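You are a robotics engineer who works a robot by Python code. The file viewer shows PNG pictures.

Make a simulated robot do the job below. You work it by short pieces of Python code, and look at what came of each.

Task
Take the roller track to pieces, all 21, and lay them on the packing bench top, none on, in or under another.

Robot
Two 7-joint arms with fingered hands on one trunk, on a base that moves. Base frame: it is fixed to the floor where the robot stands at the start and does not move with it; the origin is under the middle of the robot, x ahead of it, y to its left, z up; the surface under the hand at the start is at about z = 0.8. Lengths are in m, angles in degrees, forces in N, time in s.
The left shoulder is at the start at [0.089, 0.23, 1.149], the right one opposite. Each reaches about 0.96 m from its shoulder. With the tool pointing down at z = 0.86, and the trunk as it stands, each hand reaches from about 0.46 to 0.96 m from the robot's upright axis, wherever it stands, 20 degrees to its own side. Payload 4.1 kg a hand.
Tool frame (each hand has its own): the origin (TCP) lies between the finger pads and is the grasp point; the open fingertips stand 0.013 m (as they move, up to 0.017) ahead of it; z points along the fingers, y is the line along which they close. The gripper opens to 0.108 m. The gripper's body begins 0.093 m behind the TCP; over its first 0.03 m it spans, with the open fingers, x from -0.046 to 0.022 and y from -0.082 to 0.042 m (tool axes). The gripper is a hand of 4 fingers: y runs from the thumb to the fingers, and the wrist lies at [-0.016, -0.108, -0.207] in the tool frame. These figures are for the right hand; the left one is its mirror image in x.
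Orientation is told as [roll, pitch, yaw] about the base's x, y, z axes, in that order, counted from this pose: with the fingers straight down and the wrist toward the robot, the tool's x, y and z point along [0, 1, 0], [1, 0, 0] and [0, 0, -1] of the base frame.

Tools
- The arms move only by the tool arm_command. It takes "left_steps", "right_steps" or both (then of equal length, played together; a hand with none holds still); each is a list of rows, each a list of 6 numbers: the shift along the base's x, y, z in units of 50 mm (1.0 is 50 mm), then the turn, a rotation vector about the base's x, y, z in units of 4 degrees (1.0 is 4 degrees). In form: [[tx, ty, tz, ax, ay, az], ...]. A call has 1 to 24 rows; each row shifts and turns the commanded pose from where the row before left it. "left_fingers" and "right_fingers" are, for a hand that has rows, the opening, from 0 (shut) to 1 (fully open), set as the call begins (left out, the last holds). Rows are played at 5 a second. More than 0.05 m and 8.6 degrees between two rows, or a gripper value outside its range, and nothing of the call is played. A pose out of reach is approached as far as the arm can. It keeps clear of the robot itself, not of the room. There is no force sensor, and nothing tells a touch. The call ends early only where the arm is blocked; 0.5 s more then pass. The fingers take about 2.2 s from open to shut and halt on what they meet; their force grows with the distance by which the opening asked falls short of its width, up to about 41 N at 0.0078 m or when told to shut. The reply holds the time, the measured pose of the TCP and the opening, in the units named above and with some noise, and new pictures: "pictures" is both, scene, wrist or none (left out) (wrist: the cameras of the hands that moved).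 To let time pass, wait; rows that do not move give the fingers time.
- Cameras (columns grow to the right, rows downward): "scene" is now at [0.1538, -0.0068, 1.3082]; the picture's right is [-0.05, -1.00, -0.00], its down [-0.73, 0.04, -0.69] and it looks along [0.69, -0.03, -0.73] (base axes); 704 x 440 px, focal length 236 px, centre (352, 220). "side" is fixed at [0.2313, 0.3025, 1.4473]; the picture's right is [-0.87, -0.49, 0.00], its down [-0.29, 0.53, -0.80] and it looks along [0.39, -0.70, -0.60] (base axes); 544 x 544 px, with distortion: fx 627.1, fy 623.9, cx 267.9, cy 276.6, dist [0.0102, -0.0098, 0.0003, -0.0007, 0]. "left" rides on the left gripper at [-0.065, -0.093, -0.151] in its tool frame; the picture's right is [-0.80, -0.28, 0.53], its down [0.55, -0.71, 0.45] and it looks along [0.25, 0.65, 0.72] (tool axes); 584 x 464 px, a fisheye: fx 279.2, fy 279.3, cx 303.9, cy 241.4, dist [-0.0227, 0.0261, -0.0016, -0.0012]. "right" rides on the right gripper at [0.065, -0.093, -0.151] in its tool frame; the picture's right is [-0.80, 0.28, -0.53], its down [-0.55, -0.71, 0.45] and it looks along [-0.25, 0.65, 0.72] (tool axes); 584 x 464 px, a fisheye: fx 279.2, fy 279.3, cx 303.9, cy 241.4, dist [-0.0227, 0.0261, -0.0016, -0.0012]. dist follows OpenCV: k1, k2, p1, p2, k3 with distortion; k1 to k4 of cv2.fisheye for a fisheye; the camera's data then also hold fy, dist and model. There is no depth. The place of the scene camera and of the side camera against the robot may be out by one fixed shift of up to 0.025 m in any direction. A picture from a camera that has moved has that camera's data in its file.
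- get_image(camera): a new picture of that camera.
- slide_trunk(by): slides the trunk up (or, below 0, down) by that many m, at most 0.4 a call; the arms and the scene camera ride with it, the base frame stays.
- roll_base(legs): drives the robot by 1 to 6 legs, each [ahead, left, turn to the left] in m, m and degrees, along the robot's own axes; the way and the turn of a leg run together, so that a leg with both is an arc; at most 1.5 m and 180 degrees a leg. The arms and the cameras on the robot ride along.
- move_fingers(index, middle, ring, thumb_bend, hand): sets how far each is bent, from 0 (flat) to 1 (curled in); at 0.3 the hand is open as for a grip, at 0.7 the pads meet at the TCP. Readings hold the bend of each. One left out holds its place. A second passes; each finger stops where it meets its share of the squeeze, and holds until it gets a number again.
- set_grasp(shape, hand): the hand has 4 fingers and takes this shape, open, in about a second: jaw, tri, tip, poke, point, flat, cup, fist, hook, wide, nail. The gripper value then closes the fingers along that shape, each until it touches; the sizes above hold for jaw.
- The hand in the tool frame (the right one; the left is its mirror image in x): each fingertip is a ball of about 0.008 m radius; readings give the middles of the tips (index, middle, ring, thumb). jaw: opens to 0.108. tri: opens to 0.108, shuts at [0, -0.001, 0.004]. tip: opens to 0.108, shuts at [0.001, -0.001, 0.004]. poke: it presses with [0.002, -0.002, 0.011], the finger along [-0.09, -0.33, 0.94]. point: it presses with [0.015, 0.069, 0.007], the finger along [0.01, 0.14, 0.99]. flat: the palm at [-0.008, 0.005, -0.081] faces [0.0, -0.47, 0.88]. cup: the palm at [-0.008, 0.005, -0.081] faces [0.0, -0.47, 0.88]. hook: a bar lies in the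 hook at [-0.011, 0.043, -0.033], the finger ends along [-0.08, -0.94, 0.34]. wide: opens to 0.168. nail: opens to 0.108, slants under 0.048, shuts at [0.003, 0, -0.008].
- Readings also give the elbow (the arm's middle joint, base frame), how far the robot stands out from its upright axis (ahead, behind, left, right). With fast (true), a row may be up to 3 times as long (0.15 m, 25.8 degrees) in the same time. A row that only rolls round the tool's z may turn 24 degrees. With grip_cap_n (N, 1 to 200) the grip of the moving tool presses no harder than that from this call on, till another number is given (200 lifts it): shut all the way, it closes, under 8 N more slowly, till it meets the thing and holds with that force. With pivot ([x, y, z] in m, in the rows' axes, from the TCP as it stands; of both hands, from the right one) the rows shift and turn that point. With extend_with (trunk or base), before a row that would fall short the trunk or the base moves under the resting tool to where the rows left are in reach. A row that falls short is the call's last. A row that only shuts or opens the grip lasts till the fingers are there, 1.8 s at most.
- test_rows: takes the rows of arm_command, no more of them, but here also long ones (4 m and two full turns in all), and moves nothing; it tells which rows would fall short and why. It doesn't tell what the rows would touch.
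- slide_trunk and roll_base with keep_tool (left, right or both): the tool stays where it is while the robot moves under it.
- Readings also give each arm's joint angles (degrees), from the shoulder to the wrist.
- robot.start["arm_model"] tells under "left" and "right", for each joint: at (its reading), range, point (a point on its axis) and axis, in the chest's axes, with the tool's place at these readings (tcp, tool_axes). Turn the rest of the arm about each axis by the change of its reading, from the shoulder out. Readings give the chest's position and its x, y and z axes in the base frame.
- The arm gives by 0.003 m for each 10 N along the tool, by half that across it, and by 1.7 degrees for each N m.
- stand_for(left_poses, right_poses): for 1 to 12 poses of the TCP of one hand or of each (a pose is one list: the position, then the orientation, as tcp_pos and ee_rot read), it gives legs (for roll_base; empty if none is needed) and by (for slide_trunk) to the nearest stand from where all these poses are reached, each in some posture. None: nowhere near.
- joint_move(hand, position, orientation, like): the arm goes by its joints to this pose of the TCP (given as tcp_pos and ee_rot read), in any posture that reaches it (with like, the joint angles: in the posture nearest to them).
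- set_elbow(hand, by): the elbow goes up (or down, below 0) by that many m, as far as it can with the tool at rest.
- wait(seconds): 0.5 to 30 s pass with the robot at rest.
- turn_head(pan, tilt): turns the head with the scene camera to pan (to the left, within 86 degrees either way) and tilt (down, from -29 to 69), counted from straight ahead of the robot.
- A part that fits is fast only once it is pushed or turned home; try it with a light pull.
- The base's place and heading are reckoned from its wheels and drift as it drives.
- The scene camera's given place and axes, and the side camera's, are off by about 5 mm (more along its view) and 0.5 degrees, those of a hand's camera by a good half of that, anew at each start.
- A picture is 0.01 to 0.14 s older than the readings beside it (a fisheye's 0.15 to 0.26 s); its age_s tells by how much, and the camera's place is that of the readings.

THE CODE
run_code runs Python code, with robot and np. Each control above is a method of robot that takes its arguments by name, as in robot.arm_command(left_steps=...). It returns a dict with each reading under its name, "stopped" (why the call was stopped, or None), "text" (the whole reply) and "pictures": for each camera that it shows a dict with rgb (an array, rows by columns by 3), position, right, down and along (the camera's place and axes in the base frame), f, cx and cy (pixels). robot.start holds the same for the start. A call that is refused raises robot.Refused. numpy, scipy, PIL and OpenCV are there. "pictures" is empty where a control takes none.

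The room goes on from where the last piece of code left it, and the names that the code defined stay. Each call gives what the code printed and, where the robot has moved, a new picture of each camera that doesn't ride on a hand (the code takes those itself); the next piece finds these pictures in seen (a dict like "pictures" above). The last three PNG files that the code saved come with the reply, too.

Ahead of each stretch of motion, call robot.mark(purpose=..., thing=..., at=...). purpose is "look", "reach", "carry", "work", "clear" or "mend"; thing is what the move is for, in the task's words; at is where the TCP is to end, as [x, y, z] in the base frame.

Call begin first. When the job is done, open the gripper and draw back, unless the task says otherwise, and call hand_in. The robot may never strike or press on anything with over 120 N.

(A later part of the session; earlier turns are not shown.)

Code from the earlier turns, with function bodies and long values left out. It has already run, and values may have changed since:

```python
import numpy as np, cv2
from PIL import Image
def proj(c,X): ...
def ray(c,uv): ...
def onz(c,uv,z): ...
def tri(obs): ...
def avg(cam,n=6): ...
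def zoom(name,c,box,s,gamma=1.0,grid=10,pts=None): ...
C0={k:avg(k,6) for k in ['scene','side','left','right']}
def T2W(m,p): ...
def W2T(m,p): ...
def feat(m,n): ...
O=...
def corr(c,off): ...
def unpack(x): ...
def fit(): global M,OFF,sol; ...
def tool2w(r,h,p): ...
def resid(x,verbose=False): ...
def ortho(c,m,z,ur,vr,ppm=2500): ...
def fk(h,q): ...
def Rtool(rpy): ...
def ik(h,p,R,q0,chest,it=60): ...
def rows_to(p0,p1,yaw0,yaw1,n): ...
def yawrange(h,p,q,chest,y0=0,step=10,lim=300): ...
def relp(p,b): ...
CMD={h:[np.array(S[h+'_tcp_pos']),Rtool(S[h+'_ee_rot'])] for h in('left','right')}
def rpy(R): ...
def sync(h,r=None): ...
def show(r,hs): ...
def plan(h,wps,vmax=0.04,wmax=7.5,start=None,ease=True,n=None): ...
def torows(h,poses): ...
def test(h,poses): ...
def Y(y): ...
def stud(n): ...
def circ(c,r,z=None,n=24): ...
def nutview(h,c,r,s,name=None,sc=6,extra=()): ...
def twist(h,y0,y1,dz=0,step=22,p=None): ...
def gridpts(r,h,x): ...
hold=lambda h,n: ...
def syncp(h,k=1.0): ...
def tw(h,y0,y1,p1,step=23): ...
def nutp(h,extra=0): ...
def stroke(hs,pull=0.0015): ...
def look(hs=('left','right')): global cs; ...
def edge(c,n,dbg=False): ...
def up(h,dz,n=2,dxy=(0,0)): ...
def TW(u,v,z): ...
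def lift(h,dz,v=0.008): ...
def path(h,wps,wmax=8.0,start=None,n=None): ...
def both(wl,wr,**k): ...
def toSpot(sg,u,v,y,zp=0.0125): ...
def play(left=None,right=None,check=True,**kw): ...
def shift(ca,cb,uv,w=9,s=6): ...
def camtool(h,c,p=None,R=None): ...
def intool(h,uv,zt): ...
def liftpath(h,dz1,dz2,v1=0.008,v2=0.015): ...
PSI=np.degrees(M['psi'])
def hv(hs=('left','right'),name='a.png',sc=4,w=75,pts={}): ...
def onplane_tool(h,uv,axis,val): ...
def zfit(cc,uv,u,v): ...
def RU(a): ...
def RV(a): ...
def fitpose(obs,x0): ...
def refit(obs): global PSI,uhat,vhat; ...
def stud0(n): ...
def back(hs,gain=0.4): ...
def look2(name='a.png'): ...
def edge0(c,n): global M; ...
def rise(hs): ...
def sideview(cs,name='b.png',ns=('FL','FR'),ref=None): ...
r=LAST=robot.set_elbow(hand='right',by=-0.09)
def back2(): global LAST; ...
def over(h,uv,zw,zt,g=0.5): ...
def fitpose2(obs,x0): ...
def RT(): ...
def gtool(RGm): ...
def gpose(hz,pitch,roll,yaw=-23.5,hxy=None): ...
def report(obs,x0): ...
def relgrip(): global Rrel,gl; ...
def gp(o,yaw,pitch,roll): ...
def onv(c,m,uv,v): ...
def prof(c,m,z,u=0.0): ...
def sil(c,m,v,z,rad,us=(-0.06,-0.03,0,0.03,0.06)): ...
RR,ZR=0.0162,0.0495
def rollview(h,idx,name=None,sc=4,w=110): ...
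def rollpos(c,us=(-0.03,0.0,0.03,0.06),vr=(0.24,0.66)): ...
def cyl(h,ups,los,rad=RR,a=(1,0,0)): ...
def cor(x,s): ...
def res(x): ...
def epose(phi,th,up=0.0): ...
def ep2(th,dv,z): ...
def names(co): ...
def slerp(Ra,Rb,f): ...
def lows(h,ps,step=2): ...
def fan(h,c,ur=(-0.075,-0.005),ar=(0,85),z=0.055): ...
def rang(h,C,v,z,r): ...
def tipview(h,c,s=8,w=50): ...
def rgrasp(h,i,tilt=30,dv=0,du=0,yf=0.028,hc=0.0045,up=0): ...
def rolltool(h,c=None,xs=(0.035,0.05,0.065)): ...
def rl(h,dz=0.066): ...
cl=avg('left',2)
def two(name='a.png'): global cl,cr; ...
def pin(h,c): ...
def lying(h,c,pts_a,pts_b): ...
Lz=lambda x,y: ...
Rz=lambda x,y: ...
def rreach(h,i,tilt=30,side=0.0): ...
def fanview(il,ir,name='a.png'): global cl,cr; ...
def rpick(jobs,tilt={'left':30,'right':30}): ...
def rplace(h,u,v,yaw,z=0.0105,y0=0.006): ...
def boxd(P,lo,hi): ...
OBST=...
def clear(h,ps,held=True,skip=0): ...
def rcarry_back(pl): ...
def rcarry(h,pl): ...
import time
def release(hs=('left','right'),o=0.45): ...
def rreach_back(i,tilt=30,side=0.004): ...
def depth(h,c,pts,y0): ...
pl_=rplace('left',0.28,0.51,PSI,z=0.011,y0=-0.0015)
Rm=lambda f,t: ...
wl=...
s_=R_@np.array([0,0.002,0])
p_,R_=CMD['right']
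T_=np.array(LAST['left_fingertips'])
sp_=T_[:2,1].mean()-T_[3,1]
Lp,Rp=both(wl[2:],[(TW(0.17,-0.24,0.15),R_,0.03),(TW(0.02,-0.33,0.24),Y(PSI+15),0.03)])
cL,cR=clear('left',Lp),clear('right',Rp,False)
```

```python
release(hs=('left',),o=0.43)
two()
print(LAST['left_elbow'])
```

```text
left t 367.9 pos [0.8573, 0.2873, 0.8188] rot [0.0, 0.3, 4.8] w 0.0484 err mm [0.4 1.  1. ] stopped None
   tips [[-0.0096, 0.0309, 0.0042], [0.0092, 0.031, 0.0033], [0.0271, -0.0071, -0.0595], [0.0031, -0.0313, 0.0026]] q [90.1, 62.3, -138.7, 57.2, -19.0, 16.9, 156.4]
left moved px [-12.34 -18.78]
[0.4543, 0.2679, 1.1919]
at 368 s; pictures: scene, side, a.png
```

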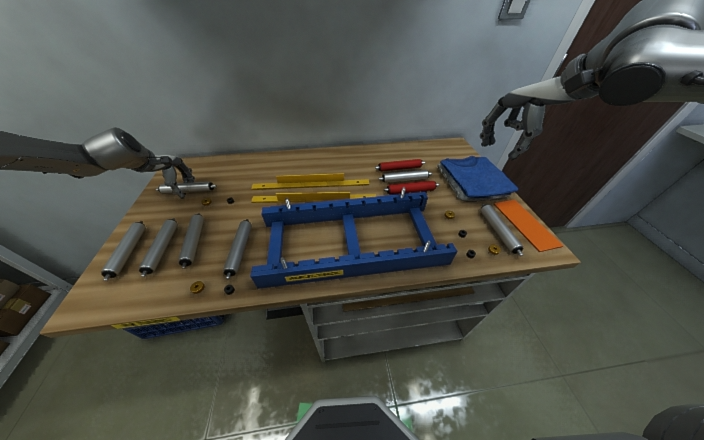

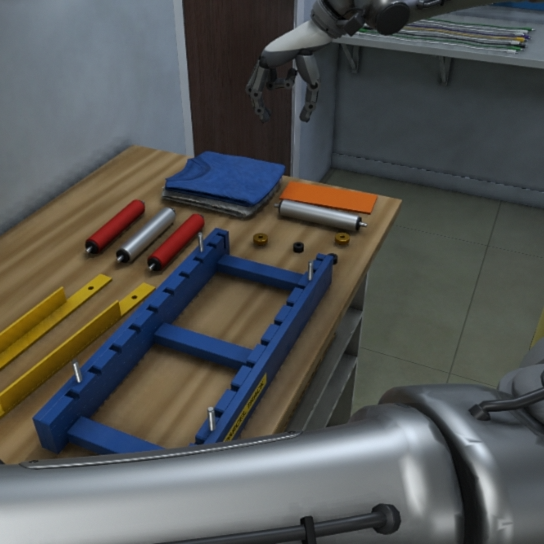

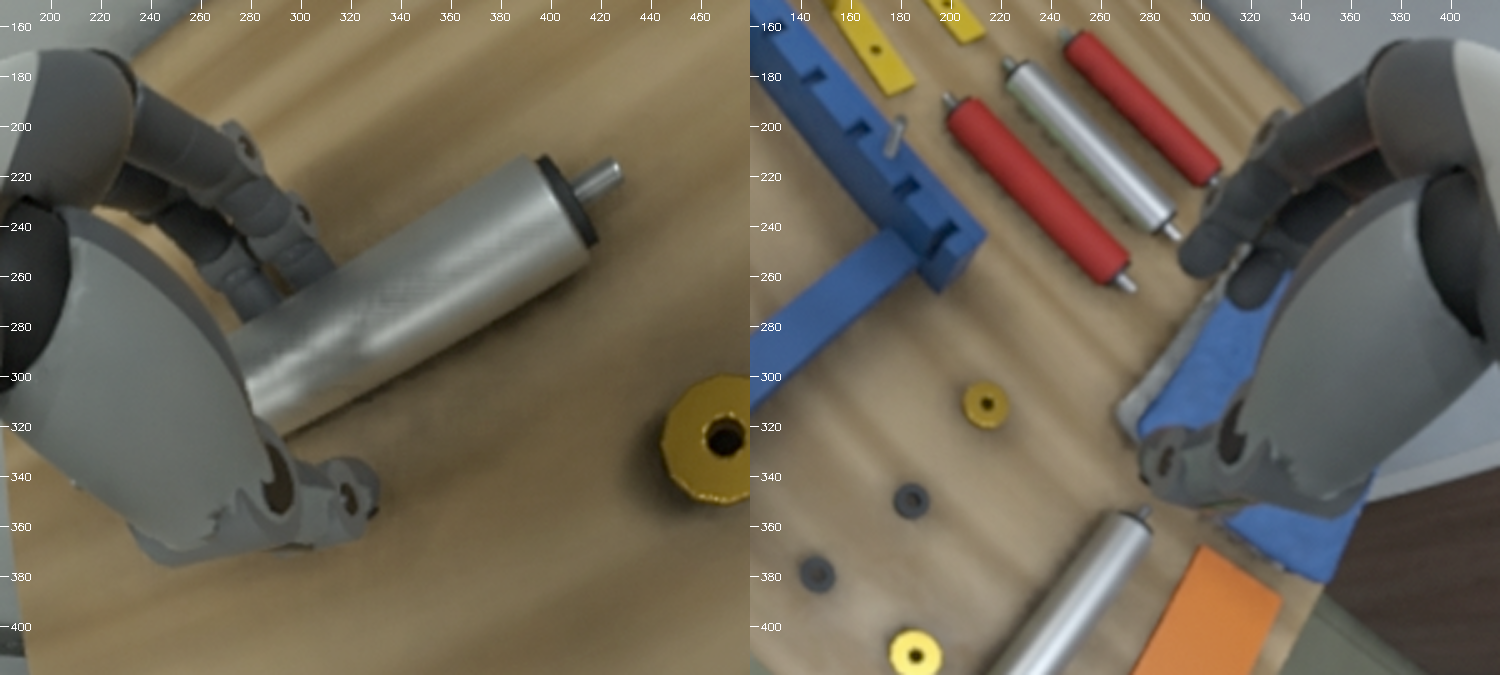

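```python
box_=(385,190,450,280); g_=lambda c:cv2.cvtColor(c['rgb'][box_[1]:box_[3],box_[0]:box_[2]],cv2.COLOR_RGB2GRAY).astype(np.float32)
A_=avg('left',1); print(np.round(cv2.phaseCorrelate(g_(cl),g_(A_))[0],2))
time.sleep(0.6); B_=avg('left',1); print(np.round(cv2.phaseCorrelate(g_(A_),g_(B_))[0],2))
two()
```

```text
[0.   0.03]
[-0.05 -0.02]
at 368 s; pictures: a.png
```

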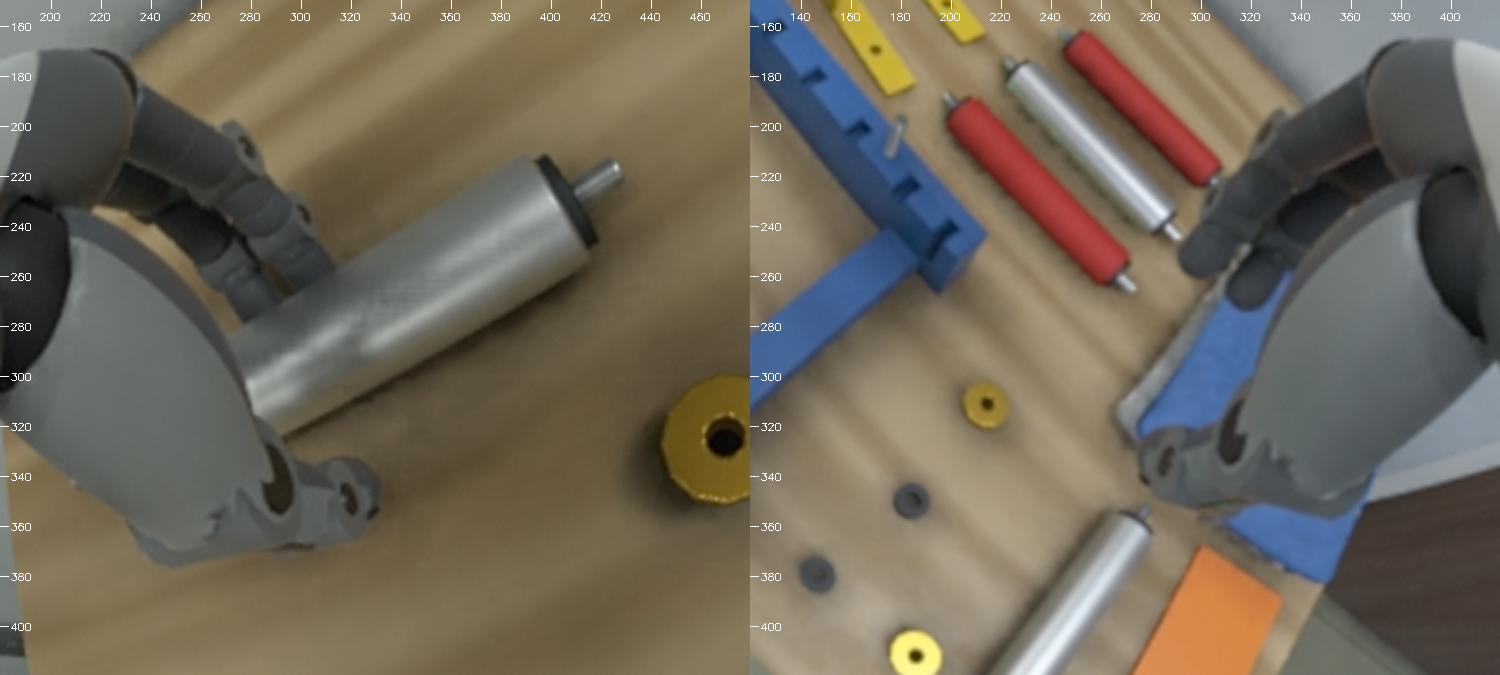

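```python
p_,R_=CMD['left']; s_=R_@np.array([0,0.002,0])
Lp=path('left',[(p_+[0,0,0.010]+s_,R_,0.01),(p_+[0,0,0.045]+s_,R_,0.018),(TW(0.24,0.51,0.13),Y(PSI-8),0.03),(TW(0.06,0.52,0.22),Y(PSI-35),0.035)])
print(len(Lp),test('left',Lp)[:200])
robot.mark(purpose='clear',thing='last roller',at=list(map(float,Lp[-1][0])))
play(left=Lp,lf=0.6)
csc=avg('scene',4); cs=avg('side',3); cl=avg('left',2); cr=avg('right',2)
zoom('a.png',csc,(30,120,600,350),2.6,0.8,grid=0)
Image.fromarray(ortho(corr(csc,OFF['scene']),M,0.008,(-0.2,0.52),(-0.62,0.72),1100)).save('b.png')
Image.fromarray(np.hstack([cv2.resize(c_['rgb'],None,fx=1.4,fy=1.4,interpolation=cv2.INTER_CUBIC) for c_ in(cl,cr)])).save('c.png')
print(shift(C0['side'],cs,O['side']['rNRob']))
```

```text
13 every row is in reach
left t 371.6 pos [0.6363, 0.2764, 1.0269] rot [0.2, 0.2, -30.1] w 0.0624 err mm [0.9 0.  0.1] stopped None
   tips [[-0.0109, 0.0387, 0.0045], [0.0086, 0.0399, 0.004], [0.0271, -0.0071, -0.0595], [0.0037, -0.0396, 0.0033]] q [111.9, 104.0, -121.9, 91.3, -48.5, 48.2, 139.7]
([0.12, 0.38], 0.98)
at 372 s; pictures: scene, side, a.png, b.png, c.png
```

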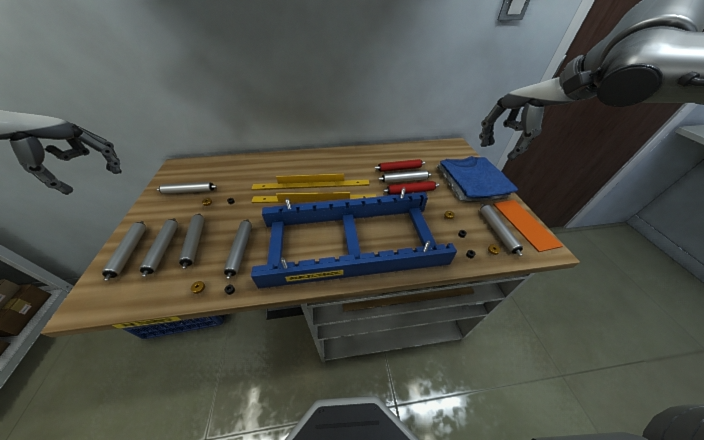

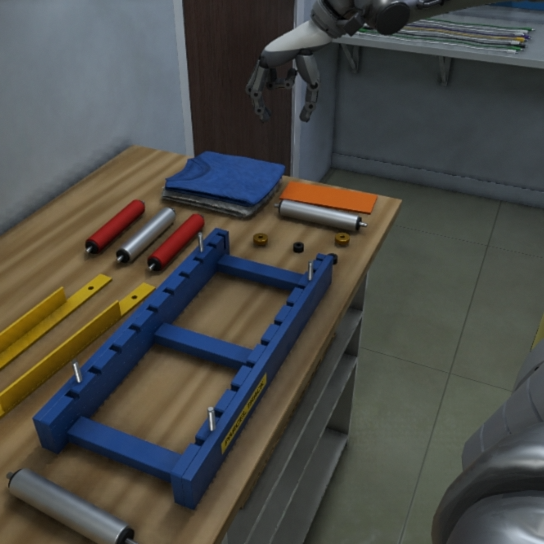

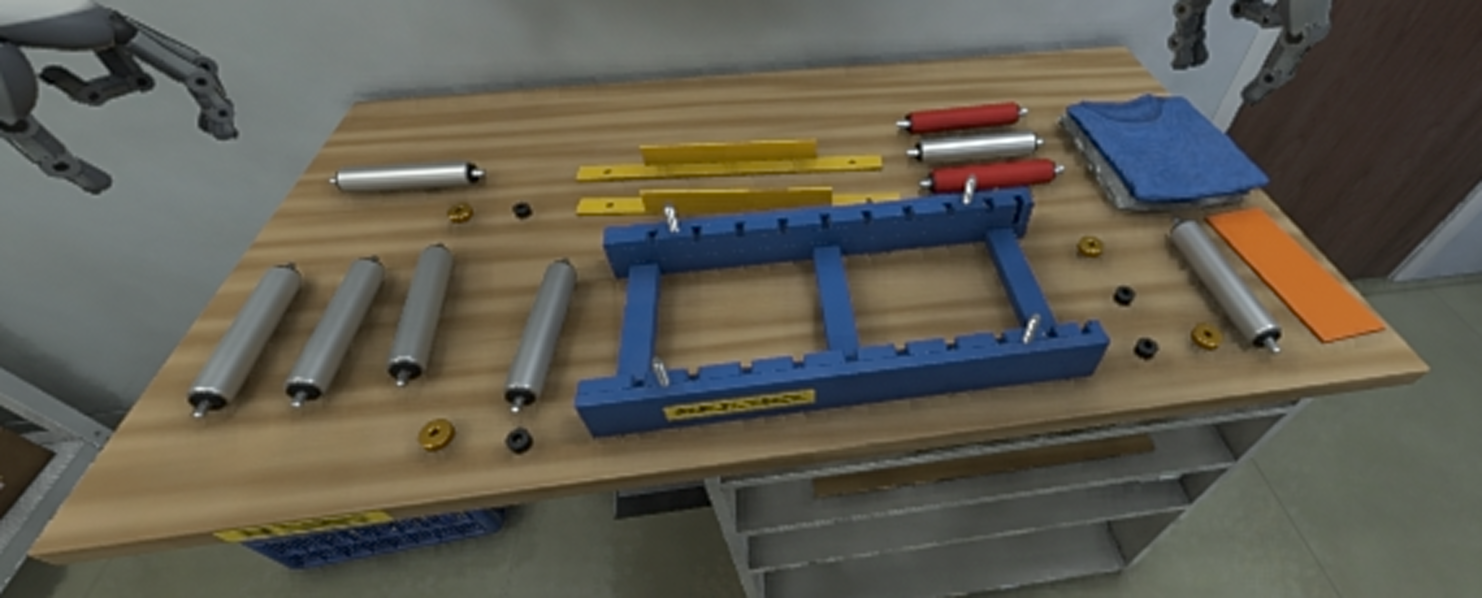

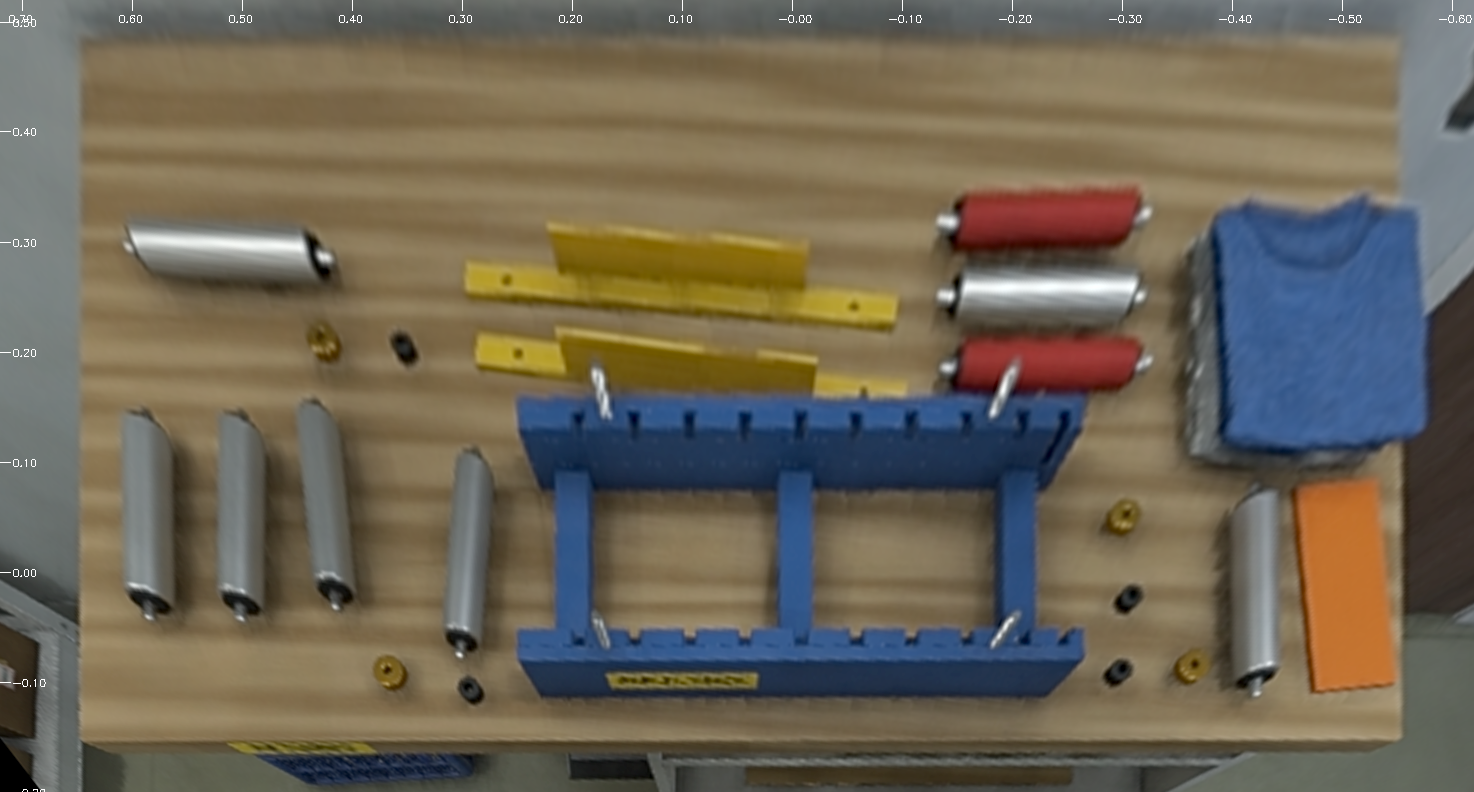

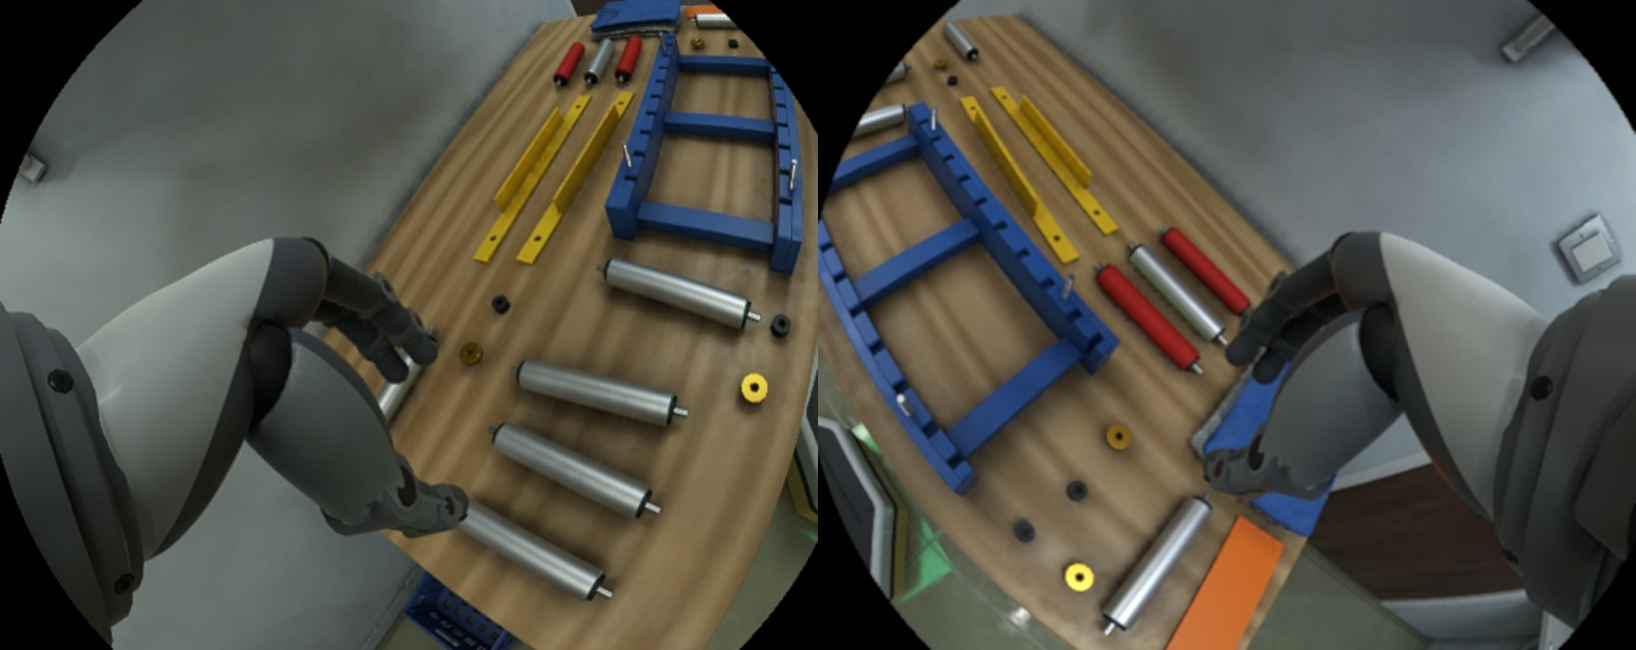

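```python
robot.wait(seconds=2)
c5=avg('scene',4); s5=avg('side',3)
d_=cv2.GaussianBlur(np.abs(c5['rgb'].astype(np.float32)-csc['rgb']).mean(2),(0,0),1.2); print('scene diff max',d_[130:340,40:590].max())
print(rollpos(csc,us=(0.02,0.06)),rollpos(c5,us=(0.02,0.06)))
Image.fromarray(np.hstack([zoom(None,c_,(140,130,420,280),2.7,0.8,grid=0) for c_ in(C0['side'],s5)])).save('a.png')
```

```text
scene diff max 16.914448
[[0.29, 0.418, 0.4983, 0.5823], [0.2868, 0.422, 0.4973, 0.5823]] [[0.2903, 0.418, 0.4985, 0.5823], [0.2868, 0.422, 0.497, 0.582]]
at 374 s; pictures: scene, side, a.png
```

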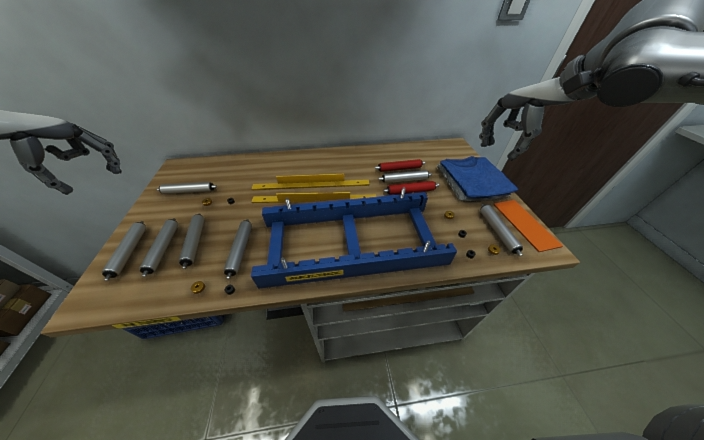

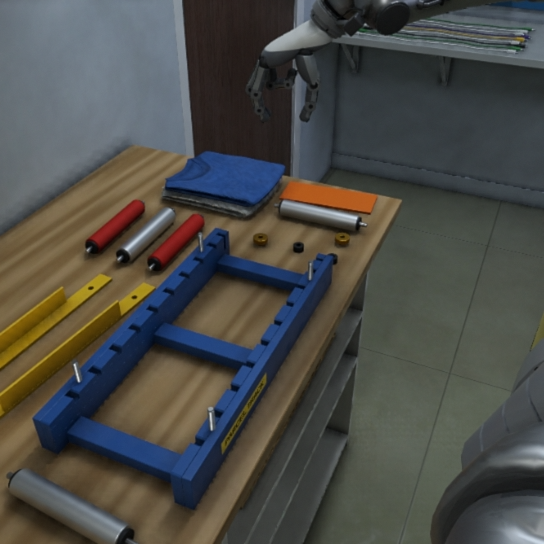

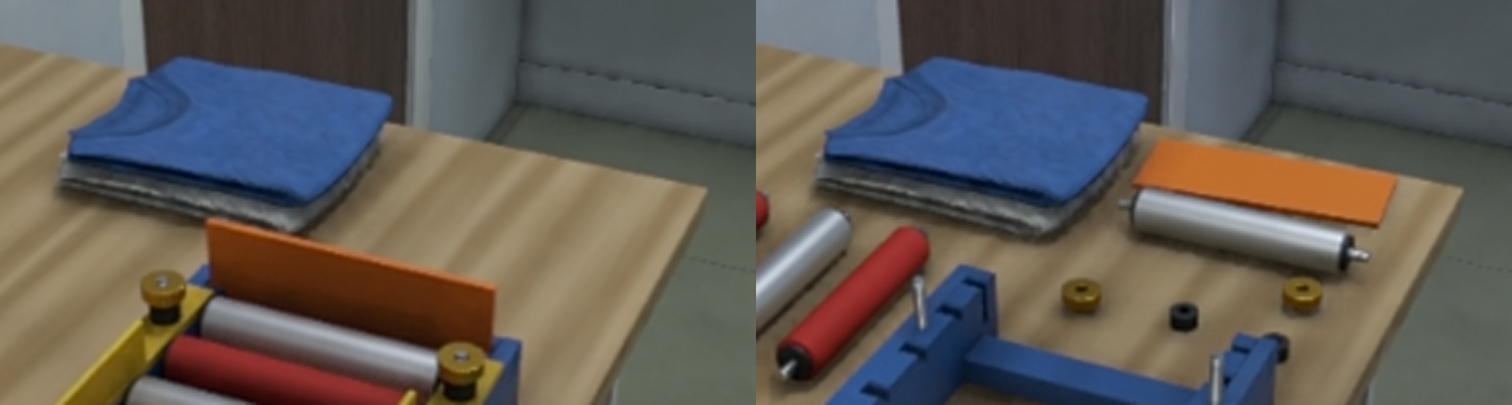

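Request:
hand_in()

```text
Handed in.
```

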